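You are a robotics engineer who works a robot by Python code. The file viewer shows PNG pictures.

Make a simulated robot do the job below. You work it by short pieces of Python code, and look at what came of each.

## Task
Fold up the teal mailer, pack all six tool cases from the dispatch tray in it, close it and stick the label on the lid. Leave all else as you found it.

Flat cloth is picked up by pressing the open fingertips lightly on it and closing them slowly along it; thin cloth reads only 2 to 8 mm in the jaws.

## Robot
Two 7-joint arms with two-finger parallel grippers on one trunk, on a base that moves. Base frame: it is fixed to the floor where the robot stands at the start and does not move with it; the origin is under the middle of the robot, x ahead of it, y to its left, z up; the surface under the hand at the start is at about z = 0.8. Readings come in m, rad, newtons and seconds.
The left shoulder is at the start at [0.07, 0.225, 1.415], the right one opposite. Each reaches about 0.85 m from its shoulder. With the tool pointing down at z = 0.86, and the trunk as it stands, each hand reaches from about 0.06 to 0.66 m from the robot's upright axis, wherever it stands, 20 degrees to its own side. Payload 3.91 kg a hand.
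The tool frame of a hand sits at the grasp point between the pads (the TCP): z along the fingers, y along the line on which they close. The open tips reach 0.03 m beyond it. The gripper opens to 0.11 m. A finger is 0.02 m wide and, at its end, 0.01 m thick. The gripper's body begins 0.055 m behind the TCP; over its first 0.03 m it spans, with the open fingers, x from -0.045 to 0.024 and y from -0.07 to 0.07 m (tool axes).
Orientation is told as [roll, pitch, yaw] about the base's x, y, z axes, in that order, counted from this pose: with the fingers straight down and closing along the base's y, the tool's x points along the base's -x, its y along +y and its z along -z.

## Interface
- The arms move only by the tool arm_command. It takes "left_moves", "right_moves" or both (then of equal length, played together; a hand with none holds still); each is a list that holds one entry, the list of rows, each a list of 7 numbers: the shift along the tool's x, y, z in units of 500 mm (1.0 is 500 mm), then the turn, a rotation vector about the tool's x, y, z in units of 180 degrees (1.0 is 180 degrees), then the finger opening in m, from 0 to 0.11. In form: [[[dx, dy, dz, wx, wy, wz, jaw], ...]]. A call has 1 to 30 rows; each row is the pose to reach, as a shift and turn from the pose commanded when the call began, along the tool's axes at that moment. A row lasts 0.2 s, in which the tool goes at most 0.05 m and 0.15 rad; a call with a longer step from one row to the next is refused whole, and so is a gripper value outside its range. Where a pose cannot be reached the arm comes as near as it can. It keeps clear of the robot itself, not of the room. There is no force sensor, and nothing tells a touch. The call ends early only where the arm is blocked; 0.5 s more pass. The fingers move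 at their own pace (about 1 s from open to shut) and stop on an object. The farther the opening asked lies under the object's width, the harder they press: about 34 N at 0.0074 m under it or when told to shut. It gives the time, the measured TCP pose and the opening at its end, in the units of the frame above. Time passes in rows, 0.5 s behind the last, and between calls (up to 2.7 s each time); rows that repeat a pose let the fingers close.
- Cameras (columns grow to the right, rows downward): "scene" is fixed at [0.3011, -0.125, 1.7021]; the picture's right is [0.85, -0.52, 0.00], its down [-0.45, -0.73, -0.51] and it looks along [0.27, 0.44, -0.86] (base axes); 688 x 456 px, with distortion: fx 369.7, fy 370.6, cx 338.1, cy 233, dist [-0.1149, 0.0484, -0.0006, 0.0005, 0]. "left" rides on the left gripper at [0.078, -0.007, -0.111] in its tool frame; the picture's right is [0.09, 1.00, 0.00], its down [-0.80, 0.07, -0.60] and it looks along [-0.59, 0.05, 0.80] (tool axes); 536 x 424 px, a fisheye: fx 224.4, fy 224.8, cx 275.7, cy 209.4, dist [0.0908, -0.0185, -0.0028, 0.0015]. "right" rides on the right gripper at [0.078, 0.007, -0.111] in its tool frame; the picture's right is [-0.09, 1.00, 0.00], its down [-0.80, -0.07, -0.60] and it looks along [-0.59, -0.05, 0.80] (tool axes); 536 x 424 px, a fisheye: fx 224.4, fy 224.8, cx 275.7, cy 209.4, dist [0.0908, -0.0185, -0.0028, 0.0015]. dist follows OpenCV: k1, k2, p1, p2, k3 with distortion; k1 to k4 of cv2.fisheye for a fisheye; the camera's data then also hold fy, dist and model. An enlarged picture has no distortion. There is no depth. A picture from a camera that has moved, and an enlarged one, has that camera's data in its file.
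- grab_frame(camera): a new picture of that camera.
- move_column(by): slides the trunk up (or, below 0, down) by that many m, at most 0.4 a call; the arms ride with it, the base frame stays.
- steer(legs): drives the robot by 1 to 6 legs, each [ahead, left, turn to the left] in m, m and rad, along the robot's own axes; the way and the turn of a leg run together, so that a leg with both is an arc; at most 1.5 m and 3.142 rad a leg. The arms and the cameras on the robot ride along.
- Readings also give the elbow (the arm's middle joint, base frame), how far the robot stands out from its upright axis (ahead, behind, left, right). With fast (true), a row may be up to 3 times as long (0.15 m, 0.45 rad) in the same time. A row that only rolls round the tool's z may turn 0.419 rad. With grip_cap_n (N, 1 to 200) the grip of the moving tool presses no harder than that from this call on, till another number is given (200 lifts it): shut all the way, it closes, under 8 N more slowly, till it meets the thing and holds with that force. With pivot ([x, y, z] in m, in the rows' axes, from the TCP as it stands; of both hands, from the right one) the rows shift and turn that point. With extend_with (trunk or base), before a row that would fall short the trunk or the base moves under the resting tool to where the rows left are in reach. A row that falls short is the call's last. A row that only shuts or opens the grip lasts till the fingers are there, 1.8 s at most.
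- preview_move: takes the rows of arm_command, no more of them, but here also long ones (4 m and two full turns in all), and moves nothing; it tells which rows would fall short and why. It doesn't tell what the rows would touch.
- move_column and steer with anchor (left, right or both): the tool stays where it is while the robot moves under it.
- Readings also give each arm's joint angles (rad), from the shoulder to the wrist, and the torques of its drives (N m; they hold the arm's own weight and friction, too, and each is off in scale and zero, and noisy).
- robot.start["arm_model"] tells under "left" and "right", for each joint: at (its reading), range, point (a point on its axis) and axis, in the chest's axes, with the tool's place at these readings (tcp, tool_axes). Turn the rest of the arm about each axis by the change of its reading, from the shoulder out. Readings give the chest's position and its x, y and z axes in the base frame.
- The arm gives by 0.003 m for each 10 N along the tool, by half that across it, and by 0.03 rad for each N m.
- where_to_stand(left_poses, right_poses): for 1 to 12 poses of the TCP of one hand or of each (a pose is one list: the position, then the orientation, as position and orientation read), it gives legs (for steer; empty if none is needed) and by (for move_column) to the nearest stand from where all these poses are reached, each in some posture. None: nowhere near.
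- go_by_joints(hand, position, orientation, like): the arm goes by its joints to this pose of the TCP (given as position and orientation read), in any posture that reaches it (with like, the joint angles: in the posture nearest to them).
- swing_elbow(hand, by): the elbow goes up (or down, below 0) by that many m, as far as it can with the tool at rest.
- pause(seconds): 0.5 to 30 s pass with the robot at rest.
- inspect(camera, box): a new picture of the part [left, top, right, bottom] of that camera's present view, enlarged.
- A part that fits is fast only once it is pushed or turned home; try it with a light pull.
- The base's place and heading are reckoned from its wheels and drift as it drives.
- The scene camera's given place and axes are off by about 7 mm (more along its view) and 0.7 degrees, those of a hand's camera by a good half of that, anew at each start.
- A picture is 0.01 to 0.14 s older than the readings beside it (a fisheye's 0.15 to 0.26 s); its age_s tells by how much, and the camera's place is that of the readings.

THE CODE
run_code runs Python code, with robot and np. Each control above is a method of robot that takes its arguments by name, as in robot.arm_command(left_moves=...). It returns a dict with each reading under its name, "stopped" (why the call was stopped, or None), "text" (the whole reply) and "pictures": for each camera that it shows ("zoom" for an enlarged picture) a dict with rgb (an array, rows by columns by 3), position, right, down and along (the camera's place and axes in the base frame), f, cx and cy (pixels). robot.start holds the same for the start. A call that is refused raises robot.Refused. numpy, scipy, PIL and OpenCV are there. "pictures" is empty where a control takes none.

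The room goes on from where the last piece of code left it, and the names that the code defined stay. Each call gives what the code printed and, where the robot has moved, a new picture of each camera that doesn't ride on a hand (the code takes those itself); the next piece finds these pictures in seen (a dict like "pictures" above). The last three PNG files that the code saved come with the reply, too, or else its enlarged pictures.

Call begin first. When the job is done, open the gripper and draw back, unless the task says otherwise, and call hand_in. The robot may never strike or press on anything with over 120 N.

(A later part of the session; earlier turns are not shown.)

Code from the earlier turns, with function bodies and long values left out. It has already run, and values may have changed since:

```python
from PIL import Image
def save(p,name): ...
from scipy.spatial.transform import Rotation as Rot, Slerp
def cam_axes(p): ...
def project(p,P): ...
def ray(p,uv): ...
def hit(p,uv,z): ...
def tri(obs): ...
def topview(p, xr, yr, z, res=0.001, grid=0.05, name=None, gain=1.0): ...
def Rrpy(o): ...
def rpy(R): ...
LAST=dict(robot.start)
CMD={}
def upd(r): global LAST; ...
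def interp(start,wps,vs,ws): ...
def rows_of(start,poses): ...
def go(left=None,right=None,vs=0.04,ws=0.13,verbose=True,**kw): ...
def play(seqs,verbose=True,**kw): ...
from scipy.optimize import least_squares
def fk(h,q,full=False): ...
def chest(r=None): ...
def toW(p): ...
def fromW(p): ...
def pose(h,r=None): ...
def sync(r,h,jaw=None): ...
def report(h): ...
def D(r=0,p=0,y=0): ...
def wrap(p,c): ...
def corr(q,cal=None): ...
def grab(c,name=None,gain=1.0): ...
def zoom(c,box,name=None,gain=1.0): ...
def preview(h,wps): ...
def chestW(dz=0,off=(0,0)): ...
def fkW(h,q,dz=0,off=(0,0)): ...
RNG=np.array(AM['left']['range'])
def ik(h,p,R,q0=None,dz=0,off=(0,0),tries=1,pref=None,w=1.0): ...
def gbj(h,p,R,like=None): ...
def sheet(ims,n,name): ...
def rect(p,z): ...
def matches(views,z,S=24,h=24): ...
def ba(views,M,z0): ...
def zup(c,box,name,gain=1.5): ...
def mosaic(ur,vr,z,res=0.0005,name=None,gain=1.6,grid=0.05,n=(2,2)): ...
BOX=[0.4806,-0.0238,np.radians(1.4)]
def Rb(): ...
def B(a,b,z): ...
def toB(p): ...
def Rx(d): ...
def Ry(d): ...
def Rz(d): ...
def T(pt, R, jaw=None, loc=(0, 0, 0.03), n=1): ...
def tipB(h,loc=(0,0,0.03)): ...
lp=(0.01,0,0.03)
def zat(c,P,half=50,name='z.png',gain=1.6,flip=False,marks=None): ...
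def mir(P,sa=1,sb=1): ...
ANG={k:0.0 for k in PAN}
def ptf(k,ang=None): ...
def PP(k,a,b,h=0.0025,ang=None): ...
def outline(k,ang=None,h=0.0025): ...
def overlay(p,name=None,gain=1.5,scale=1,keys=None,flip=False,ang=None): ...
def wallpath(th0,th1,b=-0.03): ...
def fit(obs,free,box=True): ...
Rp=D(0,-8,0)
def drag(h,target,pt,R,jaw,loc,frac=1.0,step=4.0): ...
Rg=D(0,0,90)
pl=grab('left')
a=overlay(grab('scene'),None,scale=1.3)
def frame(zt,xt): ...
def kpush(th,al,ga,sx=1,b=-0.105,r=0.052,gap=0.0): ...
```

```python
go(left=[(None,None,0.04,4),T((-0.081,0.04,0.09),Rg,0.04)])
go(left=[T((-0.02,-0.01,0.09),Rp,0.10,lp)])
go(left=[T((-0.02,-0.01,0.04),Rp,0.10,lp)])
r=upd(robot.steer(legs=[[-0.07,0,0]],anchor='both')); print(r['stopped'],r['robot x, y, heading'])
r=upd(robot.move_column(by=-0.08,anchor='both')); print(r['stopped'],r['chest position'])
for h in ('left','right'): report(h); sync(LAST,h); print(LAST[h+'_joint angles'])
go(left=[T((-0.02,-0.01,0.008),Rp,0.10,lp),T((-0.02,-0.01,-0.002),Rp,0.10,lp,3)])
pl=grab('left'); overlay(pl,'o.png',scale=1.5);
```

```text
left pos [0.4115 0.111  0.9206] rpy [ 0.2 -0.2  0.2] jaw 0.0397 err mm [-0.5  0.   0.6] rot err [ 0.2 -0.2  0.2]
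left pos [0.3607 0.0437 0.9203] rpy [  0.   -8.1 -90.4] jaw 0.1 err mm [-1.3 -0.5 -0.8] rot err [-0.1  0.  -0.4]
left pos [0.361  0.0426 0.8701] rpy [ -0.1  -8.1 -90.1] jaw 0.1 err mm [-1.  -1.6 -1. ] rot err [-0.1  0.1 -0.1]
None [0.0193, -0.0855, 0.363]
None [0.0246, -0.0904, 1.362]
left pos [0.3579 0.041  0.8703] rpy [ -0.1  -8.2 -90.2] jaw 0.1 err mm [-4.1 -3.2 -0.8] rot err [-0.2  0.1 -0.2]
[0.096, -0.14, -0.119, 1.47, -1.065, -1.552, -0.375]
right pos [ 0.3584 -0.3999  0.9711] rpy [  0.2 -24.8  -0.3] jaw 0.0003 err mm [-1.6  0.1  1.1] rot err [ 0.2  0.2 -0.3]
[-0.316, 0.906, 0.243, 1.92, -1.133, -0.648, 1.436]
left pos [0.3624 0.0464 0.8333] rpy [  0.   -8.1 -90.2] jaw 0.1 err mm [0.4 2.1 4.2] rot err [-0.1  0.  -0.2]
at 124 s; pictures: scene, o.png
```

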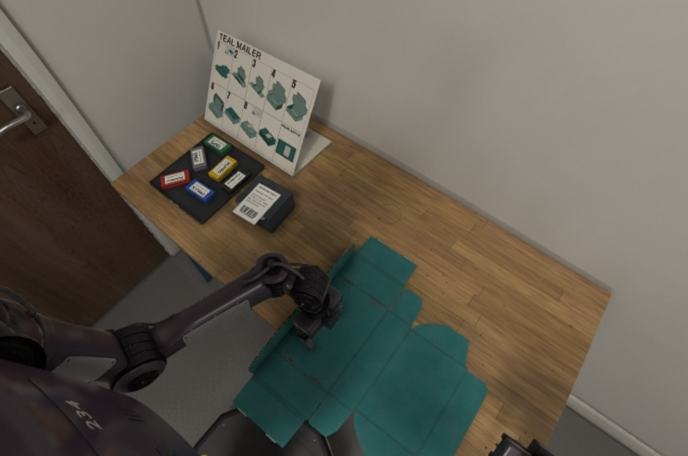

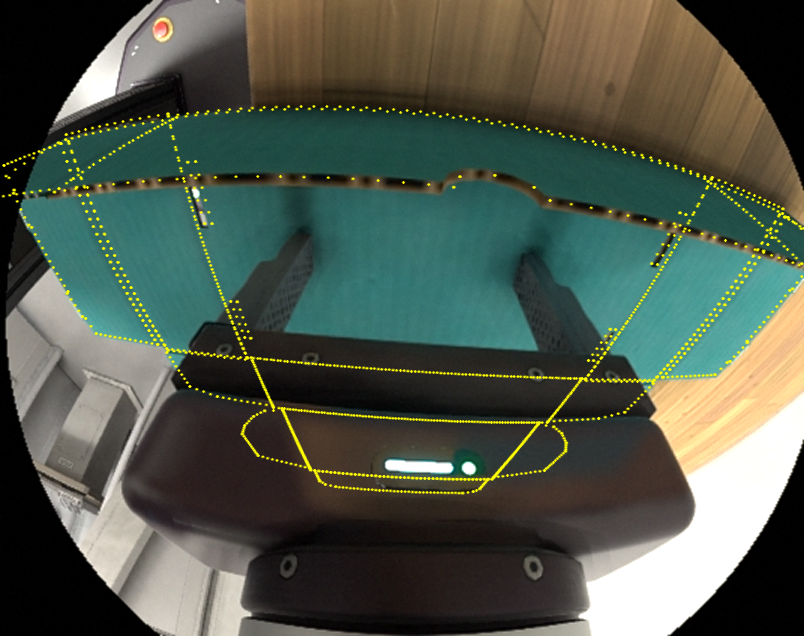

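```python
w0=kpush(0,10,25,1,b=-0.107)
Rk0=w0[1]; p0=w0[0]
wps=[([0.24,-0.42,0.93],D(0,-60,10),0.0),(np.array([0.20,-0.38,0.88]),Rk0,0.0),(np.array([0.19,-0.37,0.765]),Rk0,0.0),(p0+[-0.02,0,-0.025],Rk0,0.0),(p0+[0,0,-0.015],Rk0,0.0)]
print(p0)
q=None
for w in wps:
    q,e1,e2=ik('right',np.array(w[0]),w[1],q0=q); print(q.round(2),round(e1,3),round(e2,2))
for th,al,ga in ((0,10,25),(30,16,28),(60,22,30),(100,25,30)):
    w=kpush(th,al,ga); q,e1,e2=ik('right',w[0],w[1],q0=q); print(th,q.round(2),round(e1,3),round(e2,2))
preview('right',wps+[kpush(*x) for x in ((0,10,25),(30,16,28),(60,22,30),(100,25,30))]);
```

```text
[ 0.2398 -0.1158  0.7849]
[-1.1   0.62  0.42  1.93 -0.17  0.2   0.62] 0.0 0.0
[-0.68  0.55  0.01  1.22 -0.01  1.3   0.42] 0.0 0.0
[-0.03  0.36 -0.35  0.12 -0.    1.78  0.33] 0.005 0.01
[-0.24  0.1  -0.43  0.66 -0.01  1.35 -0.02] 0.0 0.0
[-0.25  0.12 -0.42  0.74 -0.01  1.28 -0.01] 0.0 0.0
0 [-0.31  0.15 -0.41  0.87 -0.    1.21  0.  ] 0.0 0.0
30 [-0.46  0.35 -0.47  1.28  0.02  0.86 -0.37] 0.0 0.0
60 [-0.58  0.46 -0.47  1.62  0.01  0.44 -0.78] 0.0 0.0
100 [-0.68  0.29 -0.5   1.89  0.19 -0.14 -1.55] 0.0 0.0
right hand would fall short: row 3 (row 3: the arm is stretched; short by 0.009 m and 0.0 rad; another posture of the arm reaches the last pose; with extend_with the robot looks for a place from which the rows are in reach)
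at 124 s; pictures: scene
```

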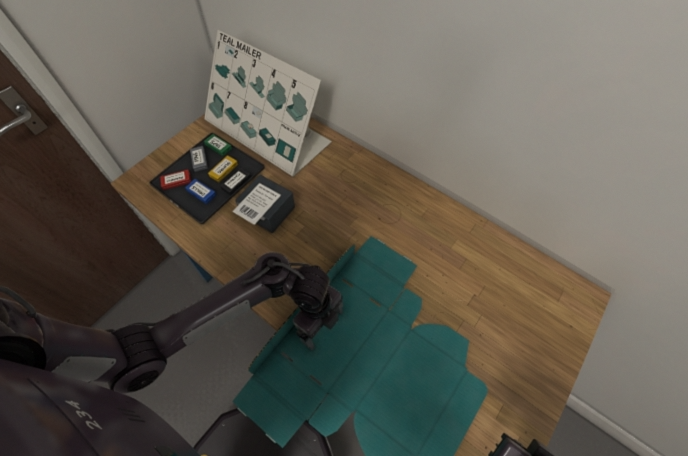

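```python
go(left=[T((-0.02,-0.01,0.02),Rp,0.10,lp,2)],verbose=False)
r=upd(robot.move_column(by=-0.06,anchor='both')); print(r['stopped'],r['chest position'])
for h in ('left','right'): report(h); sync(LAST,h)
go(left=[T((-0.02,-0.01,0.008),Rp,0.10,lp),T((-0.02,-0.01,-0.002),Rp,0.10,lp,3)])
wps[2]=(np.array([0.19,-0.36,0.76]),Rk0,0.0)
ok=go(right=wps[:3]); print(LAST['right_joint angles'],LAST['chest position'])
pr=grab('right'); overlay(pr,'o.png',scale=1.5);
```

```text
None [0.0248, -0.0907, 1.3404]
left pos [0.3625 0.0449 0.8532] rpy [  0.   -8.2 -90.2] jaw 0.1 err mm [0.5 0.6 2.1] rot err [-0.2  0.  -0.2]
right pos [ 0.358  -0.4004  0.9703] rpy [  0.2 -24.8  -0.3] jaw 0.0003 err mm [-0.4 -0.5 -0.8] rot err [0. 0. 0.]
left pos [0.3615 0.045  0.8347] rpy [ -0.1  -7.6 -89.8] jaw 0.0998 err mm [-0.5  0.8  5.6] rot err [0.4 0.1 0.2]
right pos [ 0.1866 -0.3611  0.7579] rpy [-179.1  -79.9 -155.8] jaw 0.0003 err mm [-3.4 -1.1 -2.1] rot err [-0.1 -0.1  0. ]
[-0.176, 0.447, -0.307, 0.405, -0.342, 1.669, 0.014] [0.0217, -0.0923, 1.3394]
at 130 s; pictures: scene, o.png
```

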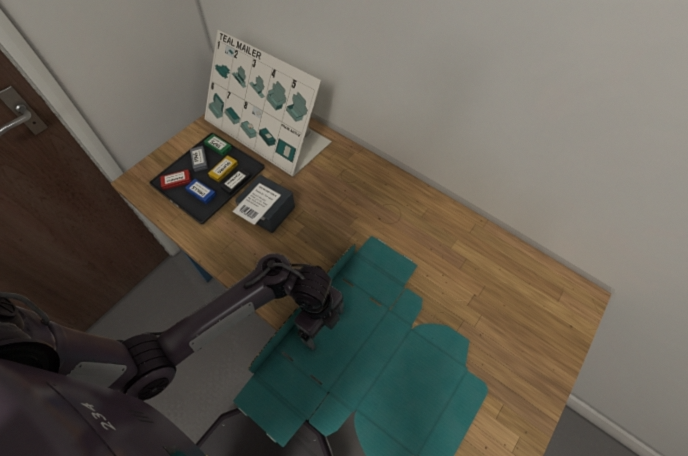

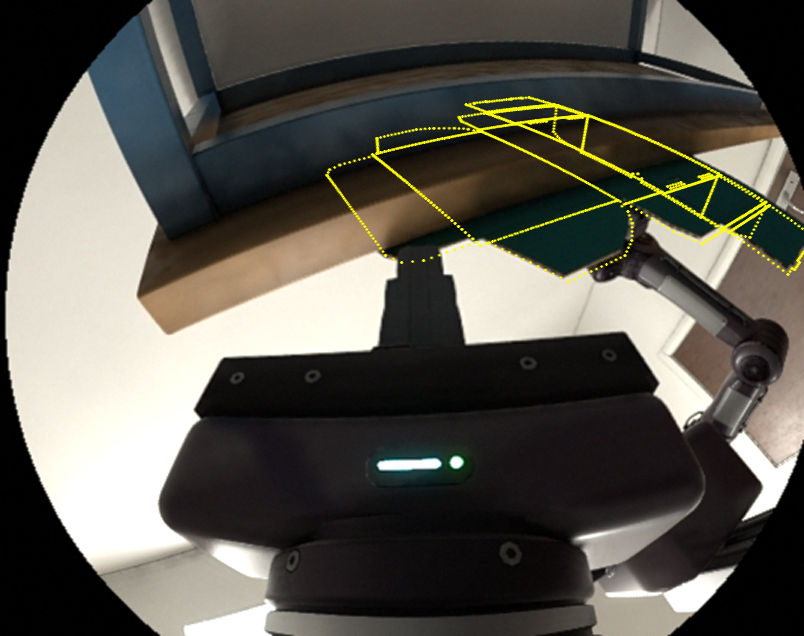

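```python
ok=go(right=wps[3:]); print(LAST['right_joint angles'],tipB('right'),tipB('left',lp))
pr=grab('right'); a=overlay(pr,None,scale=1.3,gain=2.2); Z=zat('right',B(*tipB('right')),50,None,3); 
Image.fromarray(np.hstack([a[:536],overlay(Z,gain=3)])).save('o.png')
```

```text
right pos [ 0.2366 -0.1178  0.7684] rpy [ 180.  -80. -155.] jaw 0.0003 err mm [-3.2 -2.1 -1.5] rot err [-0.  0. -0.]
[-0.344, 0.14, -0.284, 0.904, -0.332, 1.196, -0.258] [ 0.1353 -0.1086 -0.0264] [-0.0211 -0.0075  0.0031]
at 132 s; pictures: scene, o.png
```

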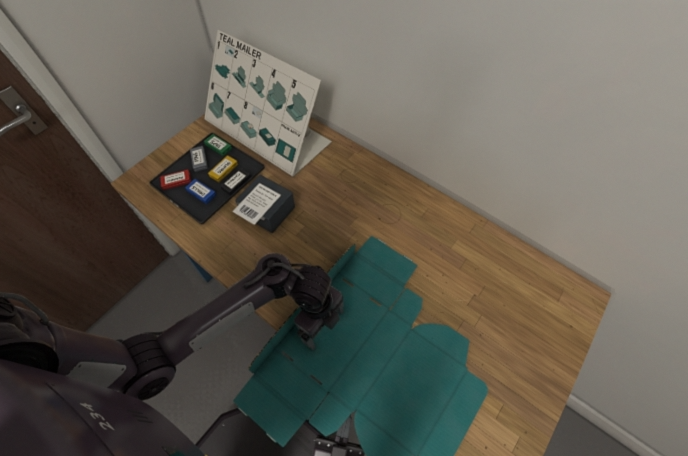

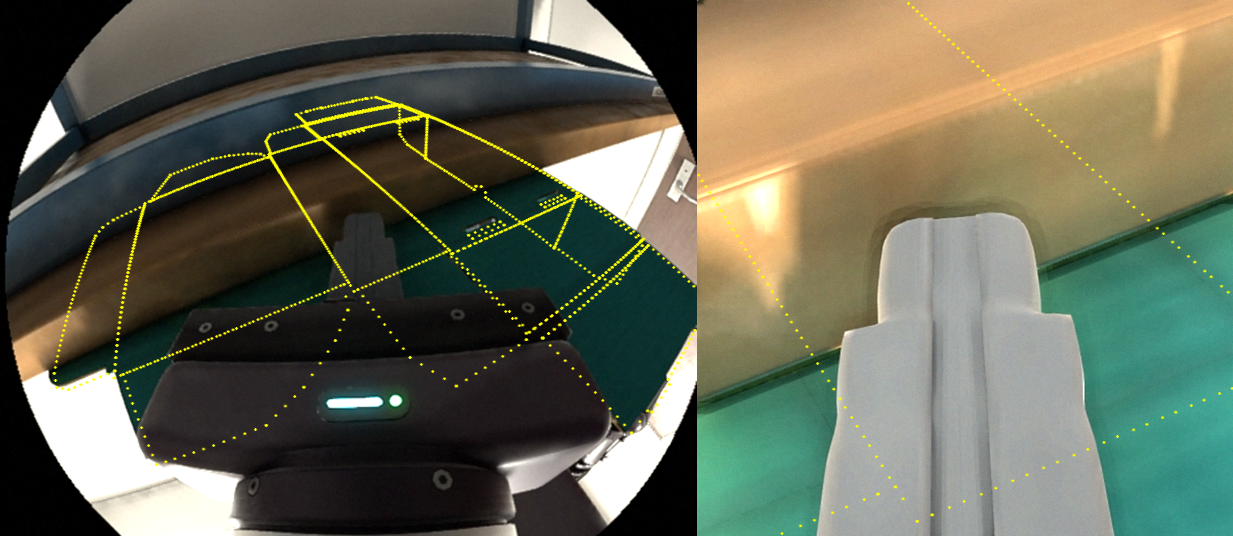

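```python
def kp(th,gap=0.0): 
    return kpush(th,np.interp(th,[0,30,60,100],[10,18,24,26]),np.interp(th,[0,60],[25,30]),1,b=np.interp(th,[0,25,45],[-0.105,-0.105,-0.098]),gap=gap)
ok=go(right=[kp(t) for t in np.arange(0,51,3.5)]); print(LAST['right_joint angles'],tipB('right'),tipB('left',lp))
ANG['K']=49
overlay(grab('scene'),'o.png',scale=1.6); pl=grab('left','l.png',1.4)
```

```text
right pos [ 0.2505 -0.1146  0.8329] rpy [-81.2 -48.1 118.7] jaw 0.0003 err mm [-2.4 -4.2 -2.3] rot err [-0.2  0.2 -0.1]
[-0.588, 0.401, -0.353, 1.566, -0.134, 0.6, -0.698] [ 0.1273 -0.0971  0.0298] [-0.0221 -0.0093  0.0067]
at 136 s; pictures: scene, o.png, l.png
```

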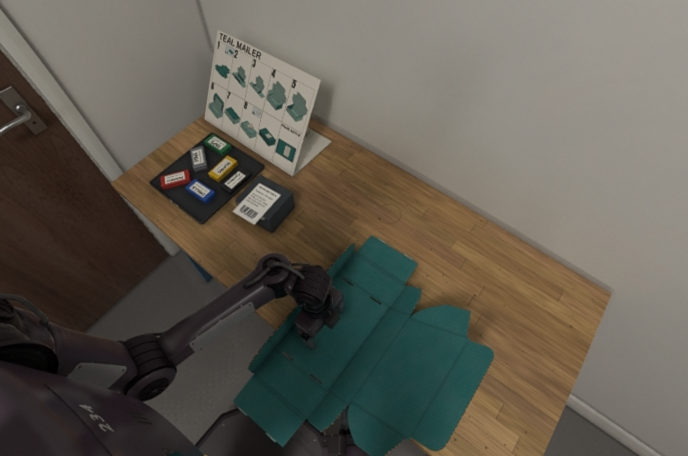

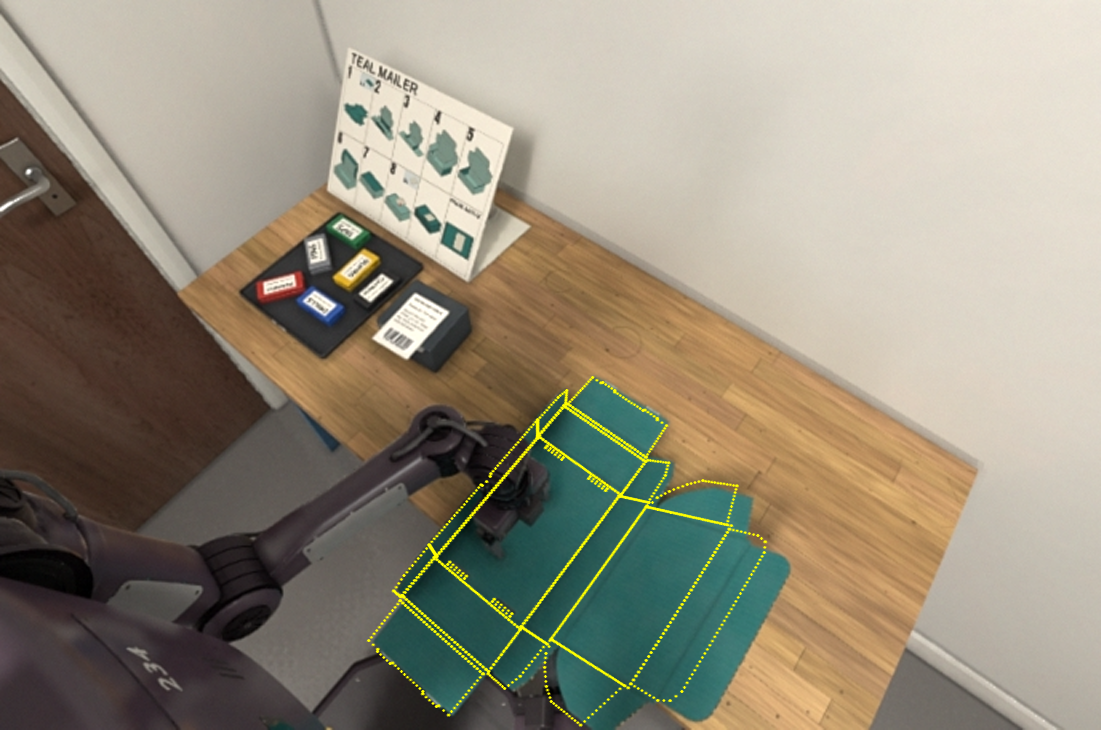

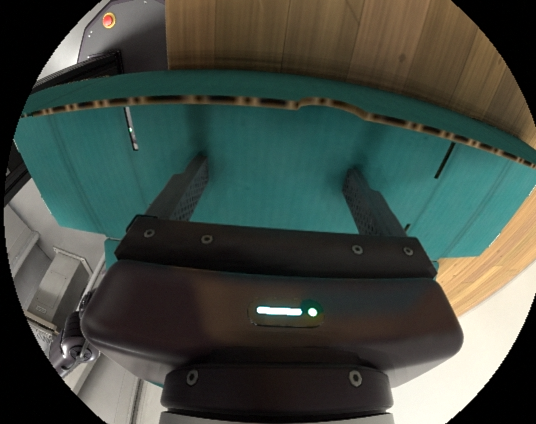

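```python
print(LAST['left_joint torques'],LAST['right_joint torques'],LAST['chest position'],LAST['chest axes']); report('left')
pr=grab('right'); overlay(pr,'o.png',scale=1.7,gain=1.8,keys=['base','K','lid','SR','eKR'])
Z=zoom('scene',[225,225,505,455]); overlay(Z,'o2.png',scale=1.5);
```

```text
[3.76, -2.42, -0.46, 2.18, 0.24, 0.62, 0.25] [1.02, 0.17, 0.36, 11.44, -0.5, 2.0, 0.07] [0.0199, -0.0923, 1.3409] [[0.935, 0.3546, 0.0], [-0.3546, 0.935, 0.0012], [0.0004, -0.0011, 1.0]]
left pos [0.3627 0.0461 0.8377] rpy [  0.1  -7.4 -89.8] jaw 0.0998 err mm [0.7 1.8 8.6] rot err [ 0.6 -0.1  0.2]
at 136 s; pictures: o.png, o2.png
```

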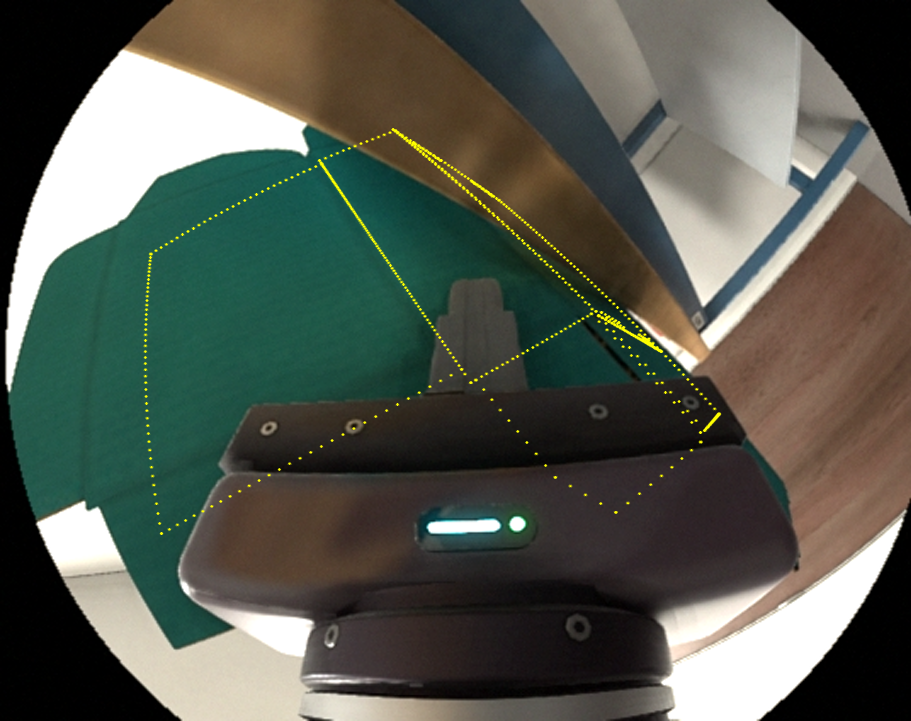

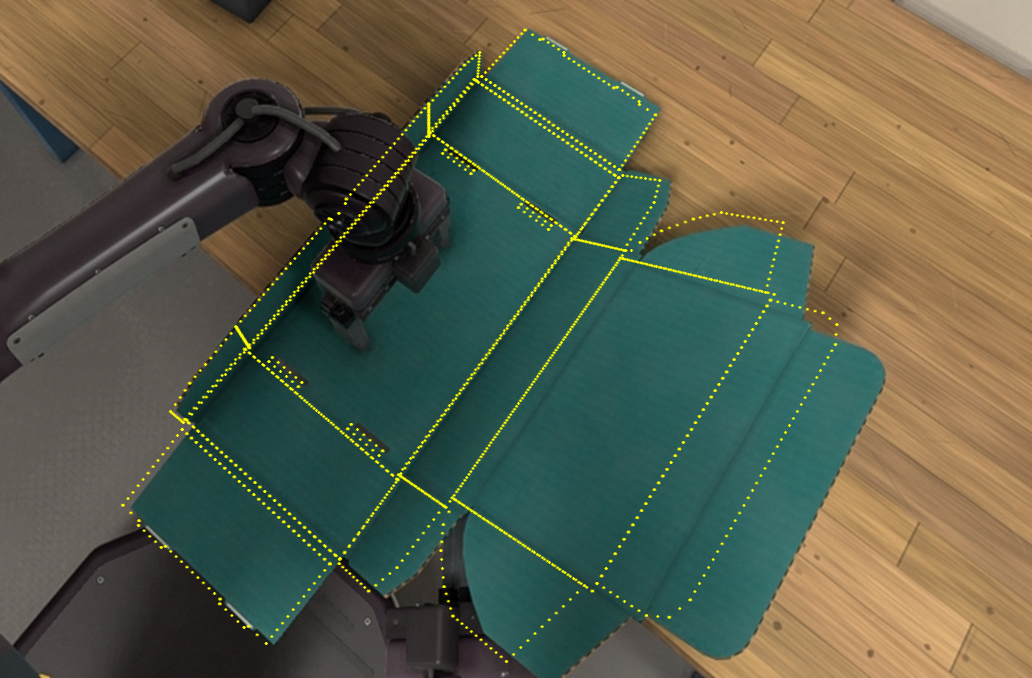

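```python
go(left=[T((-0.02,-0.01,-0.005),Rp,0.10,lp,2)])
ok=go(right=[kp(t) for t in np.arange(52,81,4)]); print(LAST['right_joint angles'],tipB('right'),tipB('left',lp))
ok=ok and go(right=[kp(t) for t in np.arange(84,101,4)]); print(LAST['right_joint angles'],tipB('right'),tipB('left',lp))
ANG['K']=100
Z=zoom('scene',[205,205,485,455]); overlay(Z,'o2.png',scale=1.5);
pr=grab('right'); overlay(pr,'o.png',scale=1.5,gain=1.8,keys=['base','K','lid','SR','eKR']);
```

```text
left pos [0.3647 0.0442 0.834 ] rpy [  0.1  -7.4 -89.8] jaw 0.0998 err mm [ 2.7 -0.   7.9] rot err [ 0.6 -0.1  0.2]
right pos [ 0.2548 -0.0889  0.8599] rpy [-66.4 -21.1 112.9] jaw 0.0003 err mm [ 0.7 -3.  -0.1] rot err [-0.3 -0.2 -0.3]
[-0.66, 0.463, -0.445, 1.874, 0.045, 0.094, -1.091] [ 0.1043 -0.0935  0.0487] [-0.0204 -0.0073  0.003 ]
right pos [ 0.252  -0.0655  0.869 ] rpy [-59.   -3.6 112.4] jaw 0.0003 err mm [-2.4 -1.2  1.1] rot err [ 0.3 -0.2 -0. ]
[-0.651, 0.398, -0.562, 1.974, 0.244, -0.194, -1.475] [ 0.0848 -0.0966  0.0536] [-0.0205 -0.0073  0.003 ]
at 140 s; pictures: scene, o2.png, o.png
```

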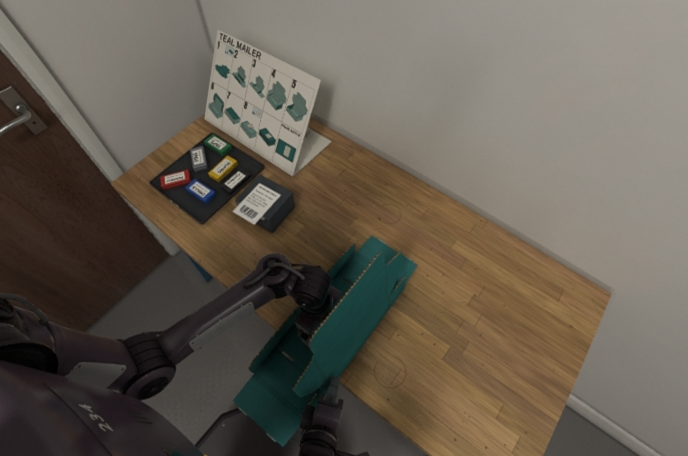

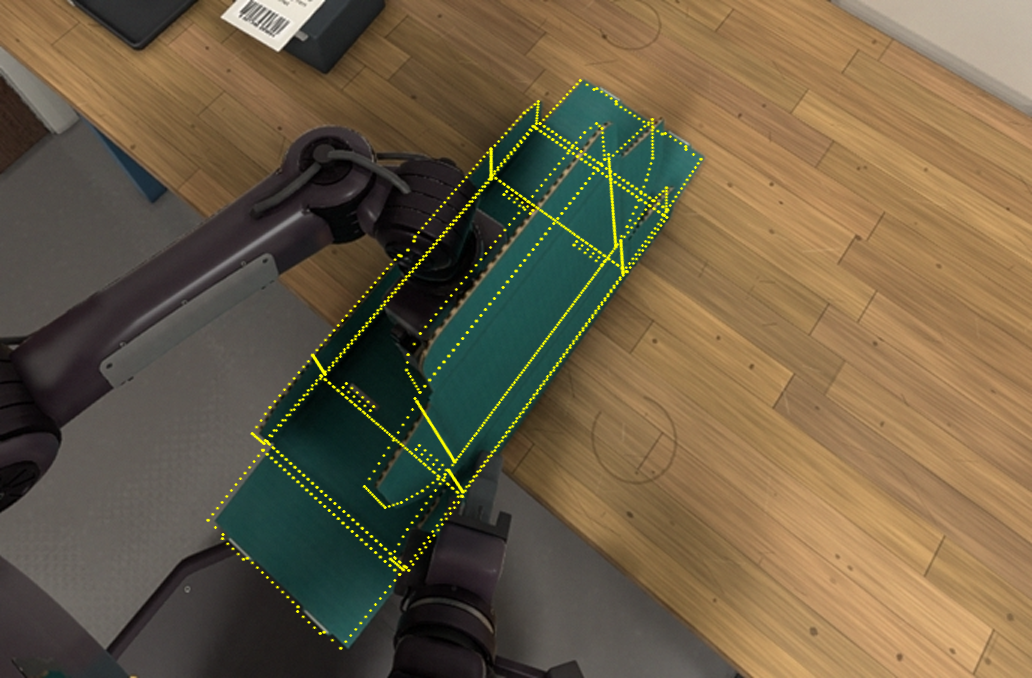

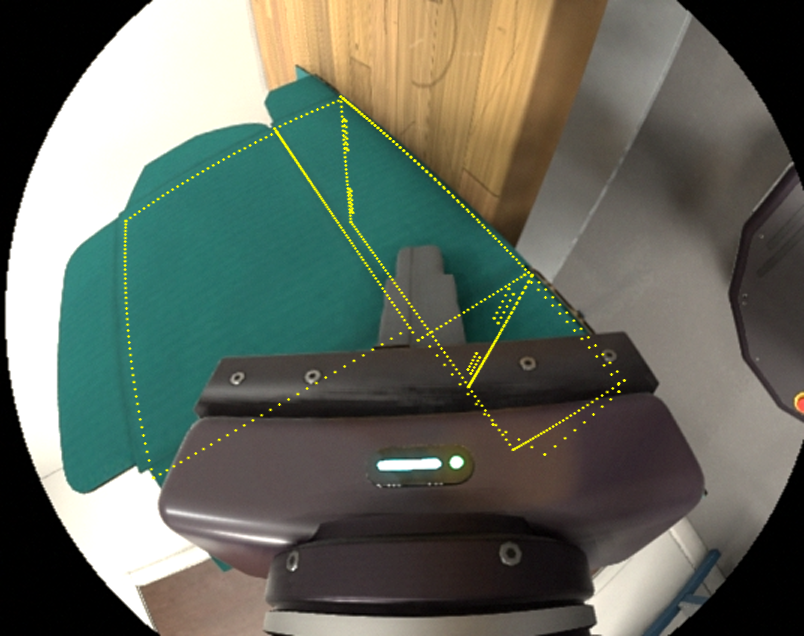

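```python
Rp2=D(0,-28,0)
ok=go(left=[T((-0.02,-0.01,-0.004),Rp2,0.10,lp)],ws=0.06); print(LAST['left_joint angles'],tipB('left',lp))
ok=ok and go(right=[kp(t) for t in np.arange(104,121,4)]); print(LAST['right_joint angles'],tipB('right',(-0.01,0,0.03)),tipB('left',lp))
ANG['K']=119
Z=zoom('scene',[205,205,485,455]); overlay(Z,'o2.png',scale=1.5);
pl=grab('left'); overlay(pl,'o.png',scale=1.5,gain=1.8);
```

```text
left pos [0.3644 0.0563 0.8331] rpy [  0.1 -28.1 -90. ] jaw 0.0998 err mm [2.4 1.1 5.9] rot err [-0.1 -0.1  0.1]
[0.14, -0.188, 0.225, 1.321, -1.368, -1.295, -0.412] [-0.021  -0.0076  0.0019]
right pos [ 0.2539 -0.0434  0.8701] rpy [-51.3  15.1 113. ] jaw 0.0003 err mm [-0.5 -2.6  2. ] rot err [ 0.  -0.3 -0.1]
[-0.6, 0.225, -0.73, 1.944, 0.602, -0.33, -2.002] [ 0.0599 -0.0984  0.0494] [-0.021  -0.0076  0.0019]
at 143 s; pictures: scene, o2.png, o.png
```

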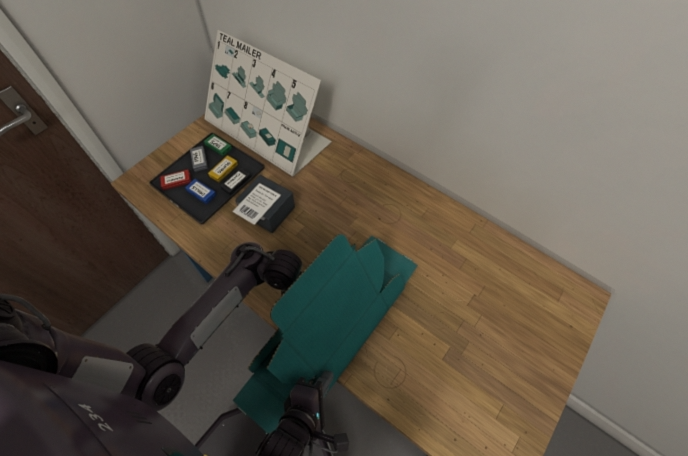

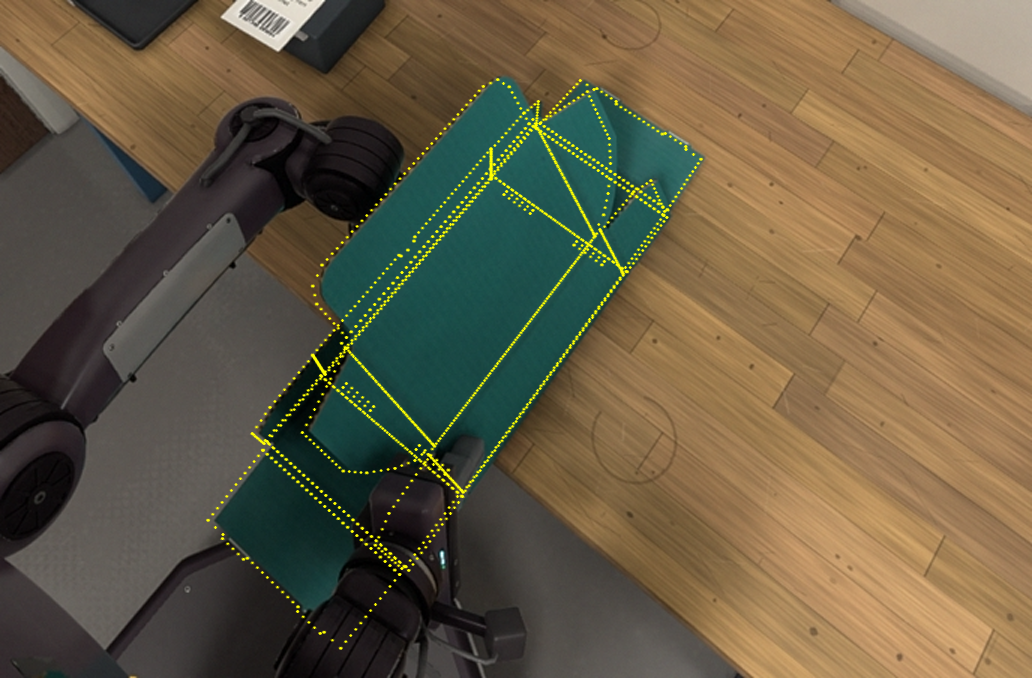

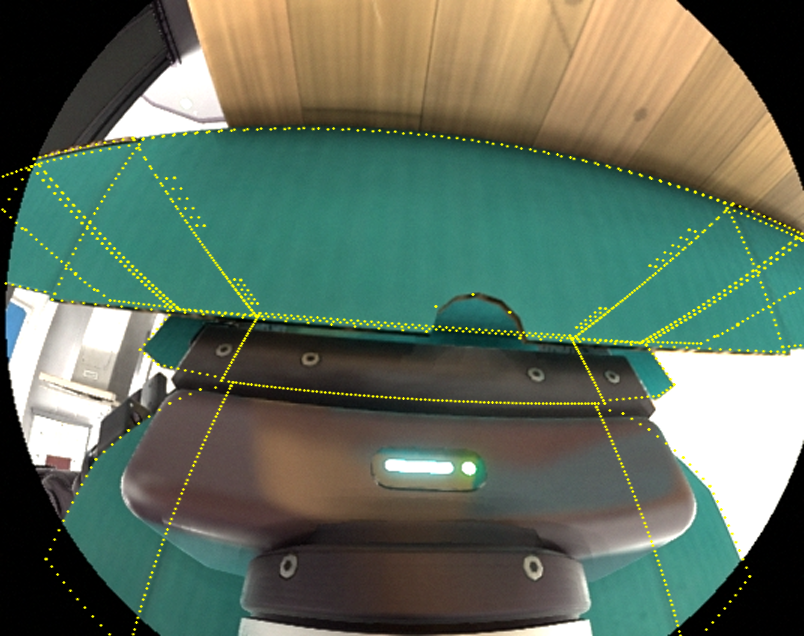

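```python
def kp2(th,gap=0.0):
    w=kp(th,gap); w2=kp(min(th,120),gap); loc=np.array([-0.01,0,0.03])
    return (w[0]+w[1]@loc-w2[1]@loc,w2[1],0.0,1)
ok=go(right=[kp2(t) for t in (124,128,132,135,137,137)]); print(LAST['right_joint angles'],tipB('right',(-0.01,0,0.03)),tipB('left',lp))
ANG['K']=133
Z=zoom('scene',[205,205,485,455]); overlay(Z,'o2.png',scale=1.5);
ok=go(right=[kp2(t) for t in np.arange(132,67,-5)]); robot.pause(seconds=1)
ANG['K']=88
Z=zoom('scene',[205,205,485,455]); overlay(Z,'o3.png',scale=1.5);
```

```text
right pos [ 0.2533 -0.0321  0.8618] rpy [-51.5  15.4 112.7] jaw 0.0003 err mm [-1.1 -3.6  2.9] rot err [-0.1 -0.6 -0.3]
[-0.583, 0.192, -0.749, 1.897, 0.62, -0.307, -2.012] [ 0.0488 -0.0988  0.0411] [-0.0211 -0.0076  0.0019]
right pos [ 0.2526 -0.0934  0.8549] rpy [-69.6 -28.7 114.2] jaw 0.0003 err mm [-1.4  0.2  0.1] rot err [0.  0.2 0. ]
at 149 s; pictures: scene, o2.png, o3.png
```

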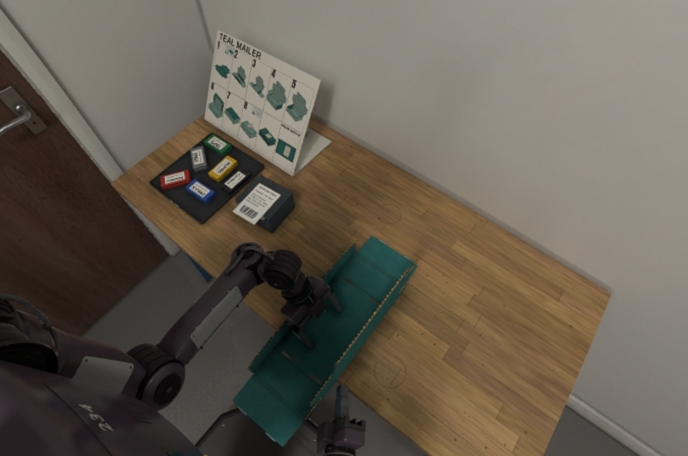

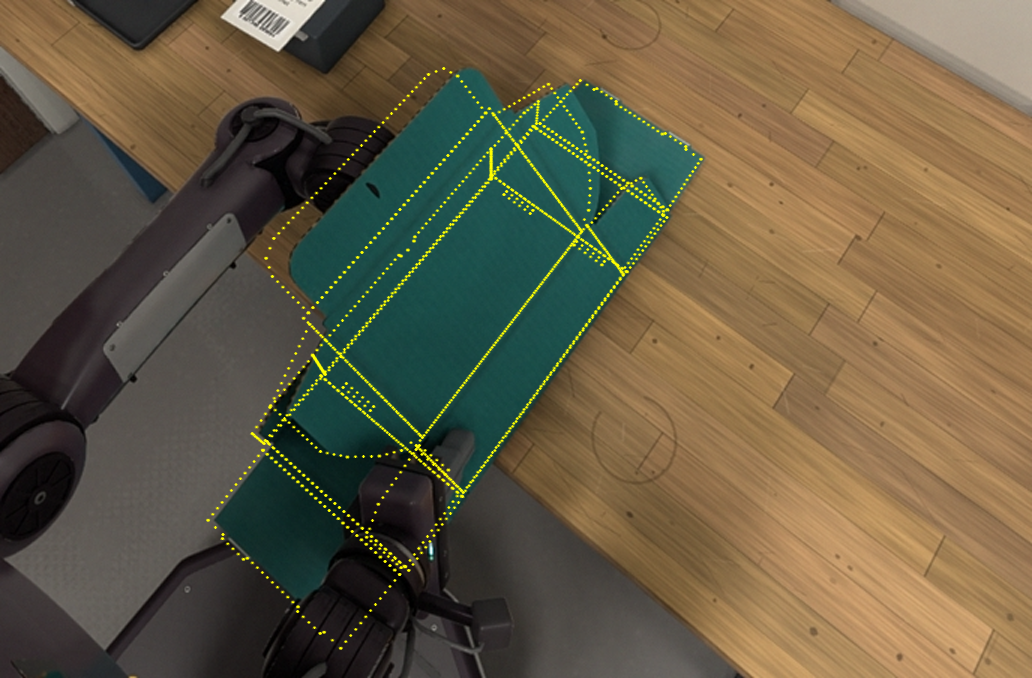

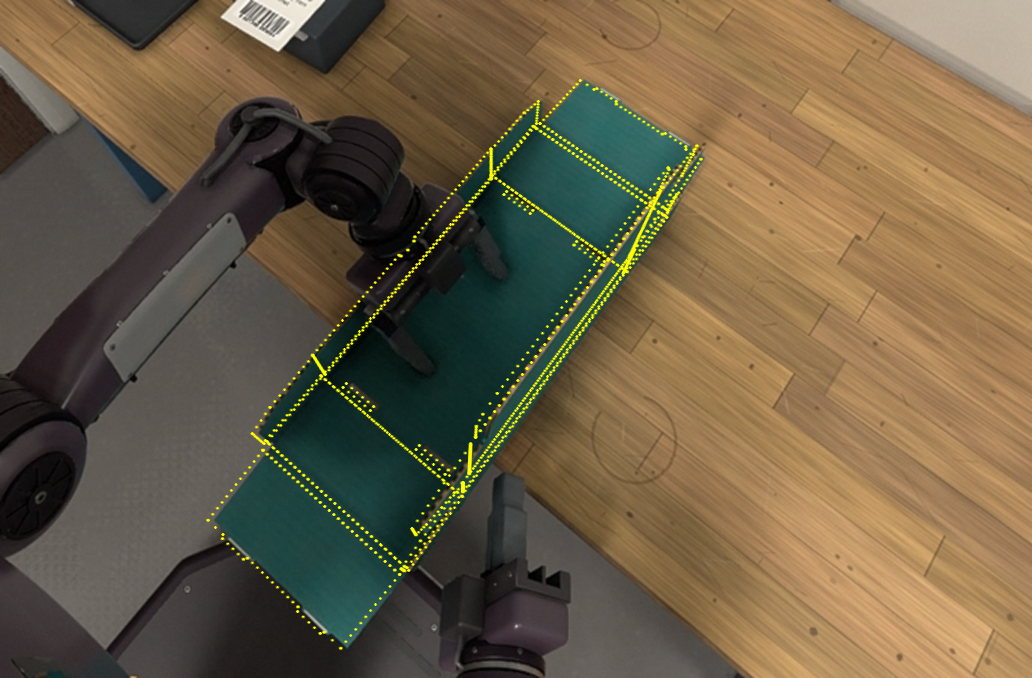

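```python
ANG['K']=87
p,R=pose('right')
go(right=[(p+[-0.02,-0.06,0.03],None,None),([0.28,-0.33,0.93],D(0,-45,20),0.0)]); print(LAST['right_joint angles'])
go(left=[T((-0.02,-0.01,0.02),D(0,-15,0),0.10,lp),T((-0.04,0.01,0.095),D(0,-8,0),0.04,lp)])
go(left=[T((-0.10,0.04,0.095),D(0,0,20),0.04),T((-0.082,0.04,0.09),Rg,0.04)]); print(LAST['left_joint angles'])
pl=grab('left'); overlay(pl,'o.png',scale=1.5);
```

```text
right pos [ 0.2779 -0.3295  0.9306] rpy [ -0.1 -45.2  20. ] jaw 0.0003 err mm [-2.1  0.5  0.6] rot err [ 0.  -0.2 -0. ]
[-0.942, 0.693, 0.389, 2.152, -0.499, -0.258, 0.686]
STOPPED: None ["left hand out of reach, approached as far as the arm can: row 3 (row 3: the arm would meet the robot's body; short by 0.038 m and 0.07 rad)"]
left wanted [0.382  0.0643 0.9261]
left pos [0.3635 0.0482 0.8503] rpy [ -0.  -14.8 -89.8] jaw 0.0699 err mm [0. 0. 0.] rot err [0. 0. 0.]
STOPPED: None ["left hand out of reach, approached as far as the arm can: row 1 (row 1: the arm would meet the robot's body; short by 0.031 m and 0.105 rad)"]
left wanted [0.412 0.112 0.92 ]
left pos [0.3631 0.0484 0.8503] rpy [  0.1 -15.  -89.8] jaw 0.046 err mm [0. 0. 0.] rot err [0. 0. 0.]
[0.12, -0.175, 0.031, 1.431, -1.278, -1.482, -0.298]
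at 154 s; pictures: scene, o.png
```

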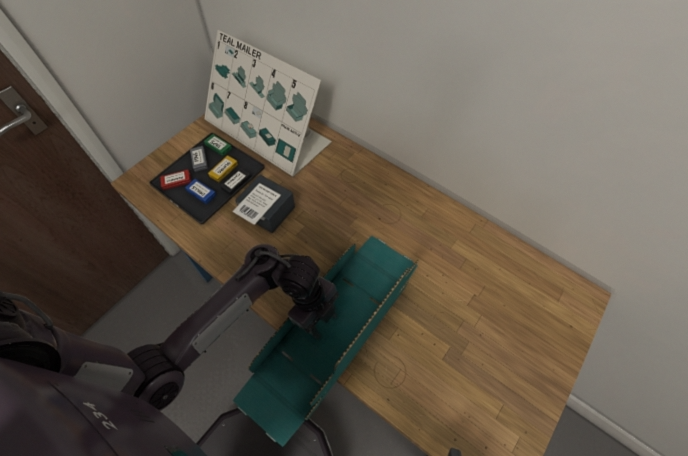

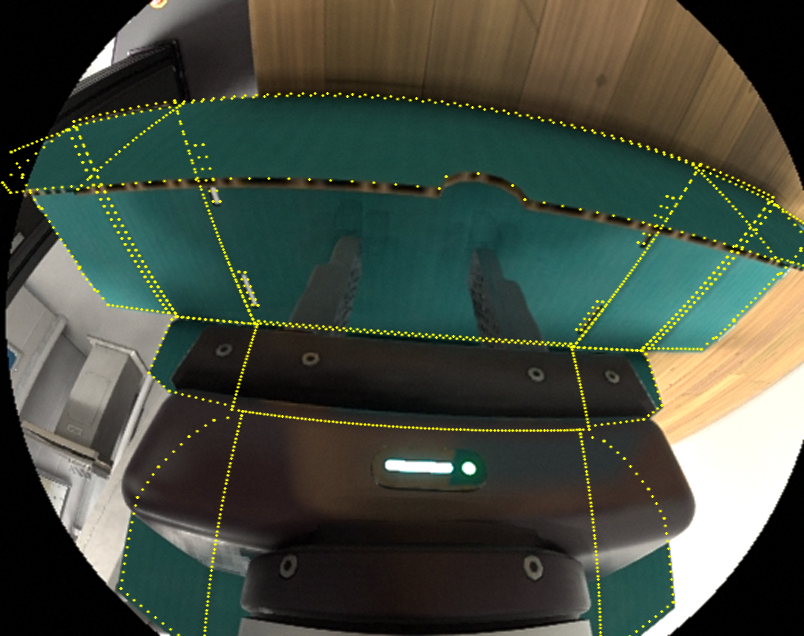

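```python
class Short(Exception): pass
_go=go
def go(left=None,right=None,vs=0.04,ws=0.13,verbose=True,**kw):
    if not _go(left=left,right=right,vs=vs,ws=ws,verbose=verbose,**kw): raise Short()
    return True
print(toW(LAST['left_elbow']))
r=upd(robot.swing_elbow(hand='left',by=0.04)); print(r['stopped'],r['left_joint angles'],toW(r['left_elbow'])); report('left')
print([l for l in r['text'].split('\n') if 'elbow' in l or 'allow' in l])
```

```text
[0.0547 0.1735 1.0486]
None [0.124, -0.178, 0.035, 1.428, -1.279, -1.489, -0.298] [0.0539 0.1713 1.0471]
left pos [0.3633 0.0484 0.8506] rpy [ -0.  -14.8 -89.8] jaw 0.0399 err mm [0.2 0.  0.3] rot err [ 0.1  0.1 -0. ]
['left_elbow: [0.0762, 0.1148, 1.0471]', 'right_elbow: [0.074, -0.524, 1.1914]']
at 155 s; pictures: scene
```

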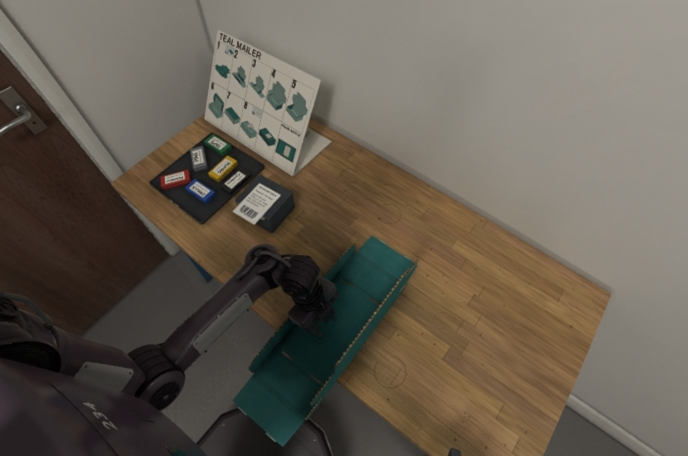

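```python
def manifold(h,p,R,q0,dz=0,off=(0,0),j=4,step=0.15):
    out=[]
    for sg in (-1,1):
        q=np.array(q0,float); lst=[]
        for k in range(22):
            tv=q[j]+sg*step
            def f(x):
                a,Q,_=fkW(h,x,dz,off); return np.r_[(a-p)*3,Rot.from_matrix(Q@R.T).as_rotvec(),x[j]-tv]
            o=least_squares(f,np.clip(q,RNG[:,0]+1e-3,RNG[:,1]-1e-3),bounds=(RNG[:,0],RNG[:,1]),max_nfev=30)
            if o.cost>1e-6: break
            q=o.x; lst.append(q)
        out+=lst[::sg] if sg>0 else lst[::-1]
    return out
p,R=pose('left')
for q in manifold('left',p,R,LAST['left_joint angles']): print(q.round(2),fkW('left',q)[2][3].round(3))
```

```text
[ 0.19 -0.09 -0.06  1.37 -1.43 -1.38 -0.06] [0.074 0.195 1.05 ]
[ 0.09 -0.21  0.04  1.45 -1.13 -1.51 -0.46] [0.045 0.162 1.049]
[ 0.06 -0.22  0.04  1.49 -0.98 -1.53 -0.61] [0.036 0.157 1.049]
[ 0.03 -0.24  0.02  1.52 -0.83 -1.54 -0.75] [0.027 0.153 1.049]
[ 0.01 -0.24  0.    1.54 -0.68 -1.54 -0.88] [0.02  0.15  1.049]
[-0.01 -0.25 -0.02  1.56 -0.53 -1.55 -1.01] [0.015 0.149 1.049]
[-0.02 -0.25 -0.05  1.58 -0.38 -1.55 -1.14] [0.011 0.147 1.049]
[-0.03 -0.25 -0.08  1.59 -0.23 -1.55 -1.26] [0.008 0.146 1.049]
[-0.04 -0.26 -0.11  1.59 -0.08 -1.55 -1.39] [0.006 0.145 1.05 ]
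[-0.04 -0.26 -0.14  1.59  0.07 -1.55 -1.51] [0.006 0.144 1.05 ]
[-0.04 -0.26 -0.16  1.59  0.22 -1.55 -1.63] [0.007 0.143 1.05 ]
[-0.03 -0.26 -0.19  1.58  0.37 -1.55 -1.75] [0.01  0.141 1.051]
[-0.01 -0.27 -0.21  1.56  0.52 -1.55 -1.88] [0.013 0.139 1.052]
[ 0.   -0.28 -0.22  1.54  0.67 -1.54 -2.01] [0.018 0.136 1.053]
[ 0.02 -0.29 -0.24  1.52  0.82 -1.54 -2.14] [0.024 0.132 1.054]
[ 0.05 -0.31 -0.24  1.49  0.97 -1.53 -2.28] [0.031 0.127 1.057]
[ 0.08 -0.33 -0.23  1.46  1.12 -1.51 -2.43] [0.04  0.121 1.06 ]
[ 0.11 -0.37 -0.19  1.42  1.27 -1.48 -2.6 ] [0.049 0.11  1.066]
at 155 s; pictures: none, as the robot has not moved
```

```python
def prev(left=None,right=None,vs=0.04,ws=0.13):
    seqs={}
    if left: seqs['left']=interp(CMD['left'],left,vs,ws)
    if right: seqs['right']=interp(CMD['right'],right,vs,ws)
    n=max(len(s) for s in seqs.values())
    idx=np.unique(np.linspace(0,n-1,min(n,30)).round().astype(int))
    args={h+'_moves':[rows_of(CMD[h],[s[min(i,len(s)-1)] for i in idx])] for h,s in seqs.items()}
    t=robot.preview_move(**args)['text']
    return ('short' not in t),t,n
def go(left=None,right=None,vs=0.04,ws=0.13,verbose=True,check=True,**kw):
    if check:
        ok,t,n=prev(left,right,vs,ws)
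        if not ok: print('PREVIEW',n,t); raise Short()
    if not _go(left=left,right=right,vs=vs,ws=ws,verbose=verbose,**kw): raise Short()
    return True
print(prev(left=[T((-0.02,-0.01,0.02),D(0,0,0),0.04,lp),T((-0.04,0.01,0.095),D(0,0,0),0.04,lp),T((-0.10,0.04,0.095),D(0,0,20),0.04),T((-0.082,0.04,0.09),Rg,0.04)]))
go(left=[T((-0.02,-0.01,0.02),D(0,0,0),0.04,lp),T((-0.04,0.01,0.095),D(0,0,0),0.04,lp),T((-0.10,0.04,0.095),D(0,0,20),0.04),T((-0.082,0.04,0.09),Rg,0.04)]); print(LAST['left_joint angles'])
pl=grab('left'); overlay(pl,'o.png',scale=1.5);
```

```text
(False, "left hand would fall short: row 4, 15, 16, 17, 18, 19 (row 4: the arm would meet the robot's body; short by 0.006 m and 0.0 rad; another posture of the arm reaches the last pose; with extend_with the robot looks for a place from which the rows are in reach)", 19)
PREVIEW 19 left hand would fall short: row 4, 15, 16, 17, 18, 19 (row 4: the arm would meet the robot's body; short by 0.006 m and 0.0 rad; another posture of the arm reaches the last pose; with extend_with the robot looks for a place from which the rows are in reach)
Traceback (most recent call last):
  File "code47", line 18, in <module>
    go(left=[T((-0.02,-0.01,0.02),D(0,0,0),0.04,lp),T((-0.04,0.01,0.095),D(0,0,0),0.04,lp),T((-0.10,0.04,0.095),D(0,0,20),0.04),T((-0.082,0.04,0.09),Rg,0.04)]); print(LAST['left_joint angles'])
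    ~~^^^^^^^^^^^^^^^^^^^^^^^^^^^^^^^^^^^^^^^^^^^^^^^^^^^^^^^^^^^^^^^^^^^^^^^^^^^^^^^^^^^^^^^^^^^^^^^^^^^^^^^^^^^^^^^^^^^^^^^^^^^^^^^^^^^^^^^^^^^^^^^^^^^^^^^^^
  File "code47", line 14, in go
    if not ok: print('PREVIEW',n,t); raise Short()
                                     ^^^^^^^^^^^^^
Short
at 155 s; pictures: scene
```

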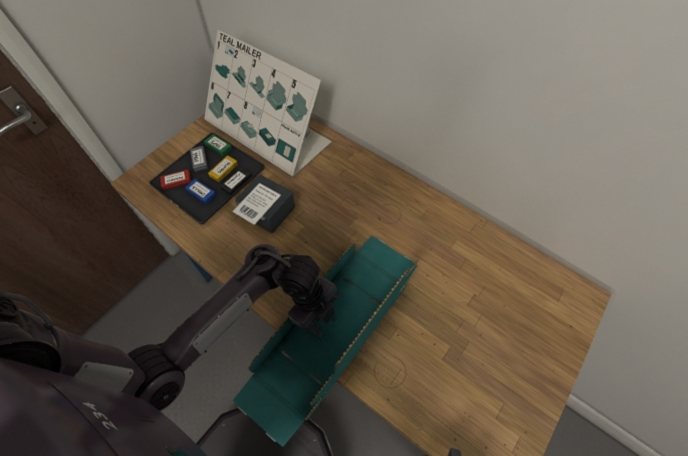

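```python
r=upd(robot.move_column(by=0.08)); print(r['stopped'],r['chest position'],r['trunk travel left (down, up)'])
for h in ('left','right'): sync(LAST,h); report(h)
go(left=[T((-0.03,0.0,0.095),D(0,0,0),0.04,lp),T((-0.10,0.04,0.095),D(0,0,20),0.04),T((-0.082,0.04,0.09),Rg,0.04)]); print(LAST['left_joint angles'])
pl=grab('left'); overlay(pl,'o.png',scale=1.5);
```

```text
the arm was blocked (arm near the robot's body); the commanded pose is now the measured one [0.0245, -0.0901, 1.3452] [-0.84, 0.1]
left pos [0.3642 0.0481 0.8574] rpy [ -0.  -14.8 -89.8] jaw 0.0399 err mm [0. 0. 0.] rot err [0. 0. 0.]
right pos [ 0.2798 -0.3311  0.9353] rpy [ -0.1 -45.1  20. ] jaw 0.0003 err mm [0. 0. 0.] rot err [0. 0. 0.]
PREVIEW 15 left hand would fall short: row 1, 2, 3, 4, 5, 6, 7, 8, 9, 10, 11, 12, 13, 14, 15 (row 1: the arm would meet the robot's body; short by 0.034 m and 0.122 rad; another posture of the arm reaches the last pose; with extend_with the robot looks for a place from which the rows are in reach)
Traceback (most recent call last):
  File "code48", line 4, in <module>
    go(left=[T((-0.03,0.0,0.095),D(0,0,0),0.04,lp),T((-0.10,0.04,0.095),D(0,0,20),0.04),T((-0.082,0.04,0.09),Rg,0.04)]); print(LAST['left_joint angles'])
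    ~~^^^^^^^^^^^^^^^^^^^^^^^^^^^^^^^^^^^^^^^^^^^^^^^^^^^^^^^^^^^^^^^^^^^^^^^^^^^^^^^^^^^^^^^^^^^^^^^^^^^^^^^^^^^^^^^^^
  File "code47", line 14, in go
    if not ok: print('PREVIEW',n,t); raise Short()
                                     ^^^^^^^^^^^^^
Short
at 156 s; pictures: scene
```

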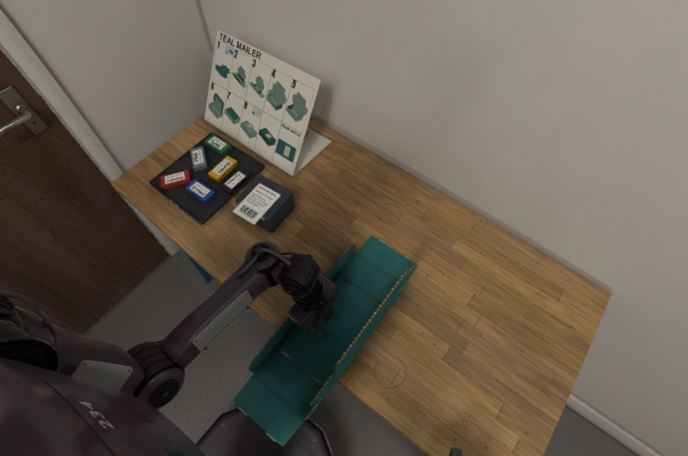

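```python
go(left=[T((-0.02,-0.01,0.02),D(0,2,0),0.04,lp)]); print(LAST['left_joint angles'])
r=upd(robot.move_column(by=0.075)); print(r['stopped'],r['chest position'],r['trunk travel left (down, up)'])
for h in ('left','right'): sync(LAST,h); report(h)
go(left=[T((-0.03,0.0,0.095),D(0,0,0),0.04,lp),T((-0.10,0.04,0.095),D(0,0,20),0.04),T((-0.082,0.04,0.09),Rg,0.04)]); print(LAST['left_joint angles'])
pl=grab('left'); overlay(pl,'o.png',scale=1.5);
```

```text
left pos [0.3608 0.0399 0.8503] rpy [  0.4   1.9 -89.8] jaw 0.0399 err mm [-1.2  1.   0.7] rot err [-0.1 -0.4  0.1]
[0.188, -0.065, -0.312, 1.389, -1.068, -1.613, -0.178]
None [0.0229, -0.0903, 1.4196] [-0.915, 0.025]
left pos [0.3618 0.0406 0.9254] rpy [  0.3   2.  -89.8] jaw 0.0399 err mm [0. 0. 0.] rot err [0. 0. 0.]
right pos [ 0.2799 -0.3294  1.0101] rpy [ -0.1 -45.1  20. ] jaw 0.0003 err mm [0. 0. 0.] rot err [0. 0. 0.]
left pos [0.4117 0.1119 0.9182] rpy [ 0.2  0.5 -0.3] jaw 0.0399 err mm [-0.3 -0.1 -1.8] rot err [ 0.2  0.5 -0.3]
[0.166, -0.037, -0.188, 1.407, -0.379, -1.585, 0.567]
at 163 s; pictures: scene, o.png
```

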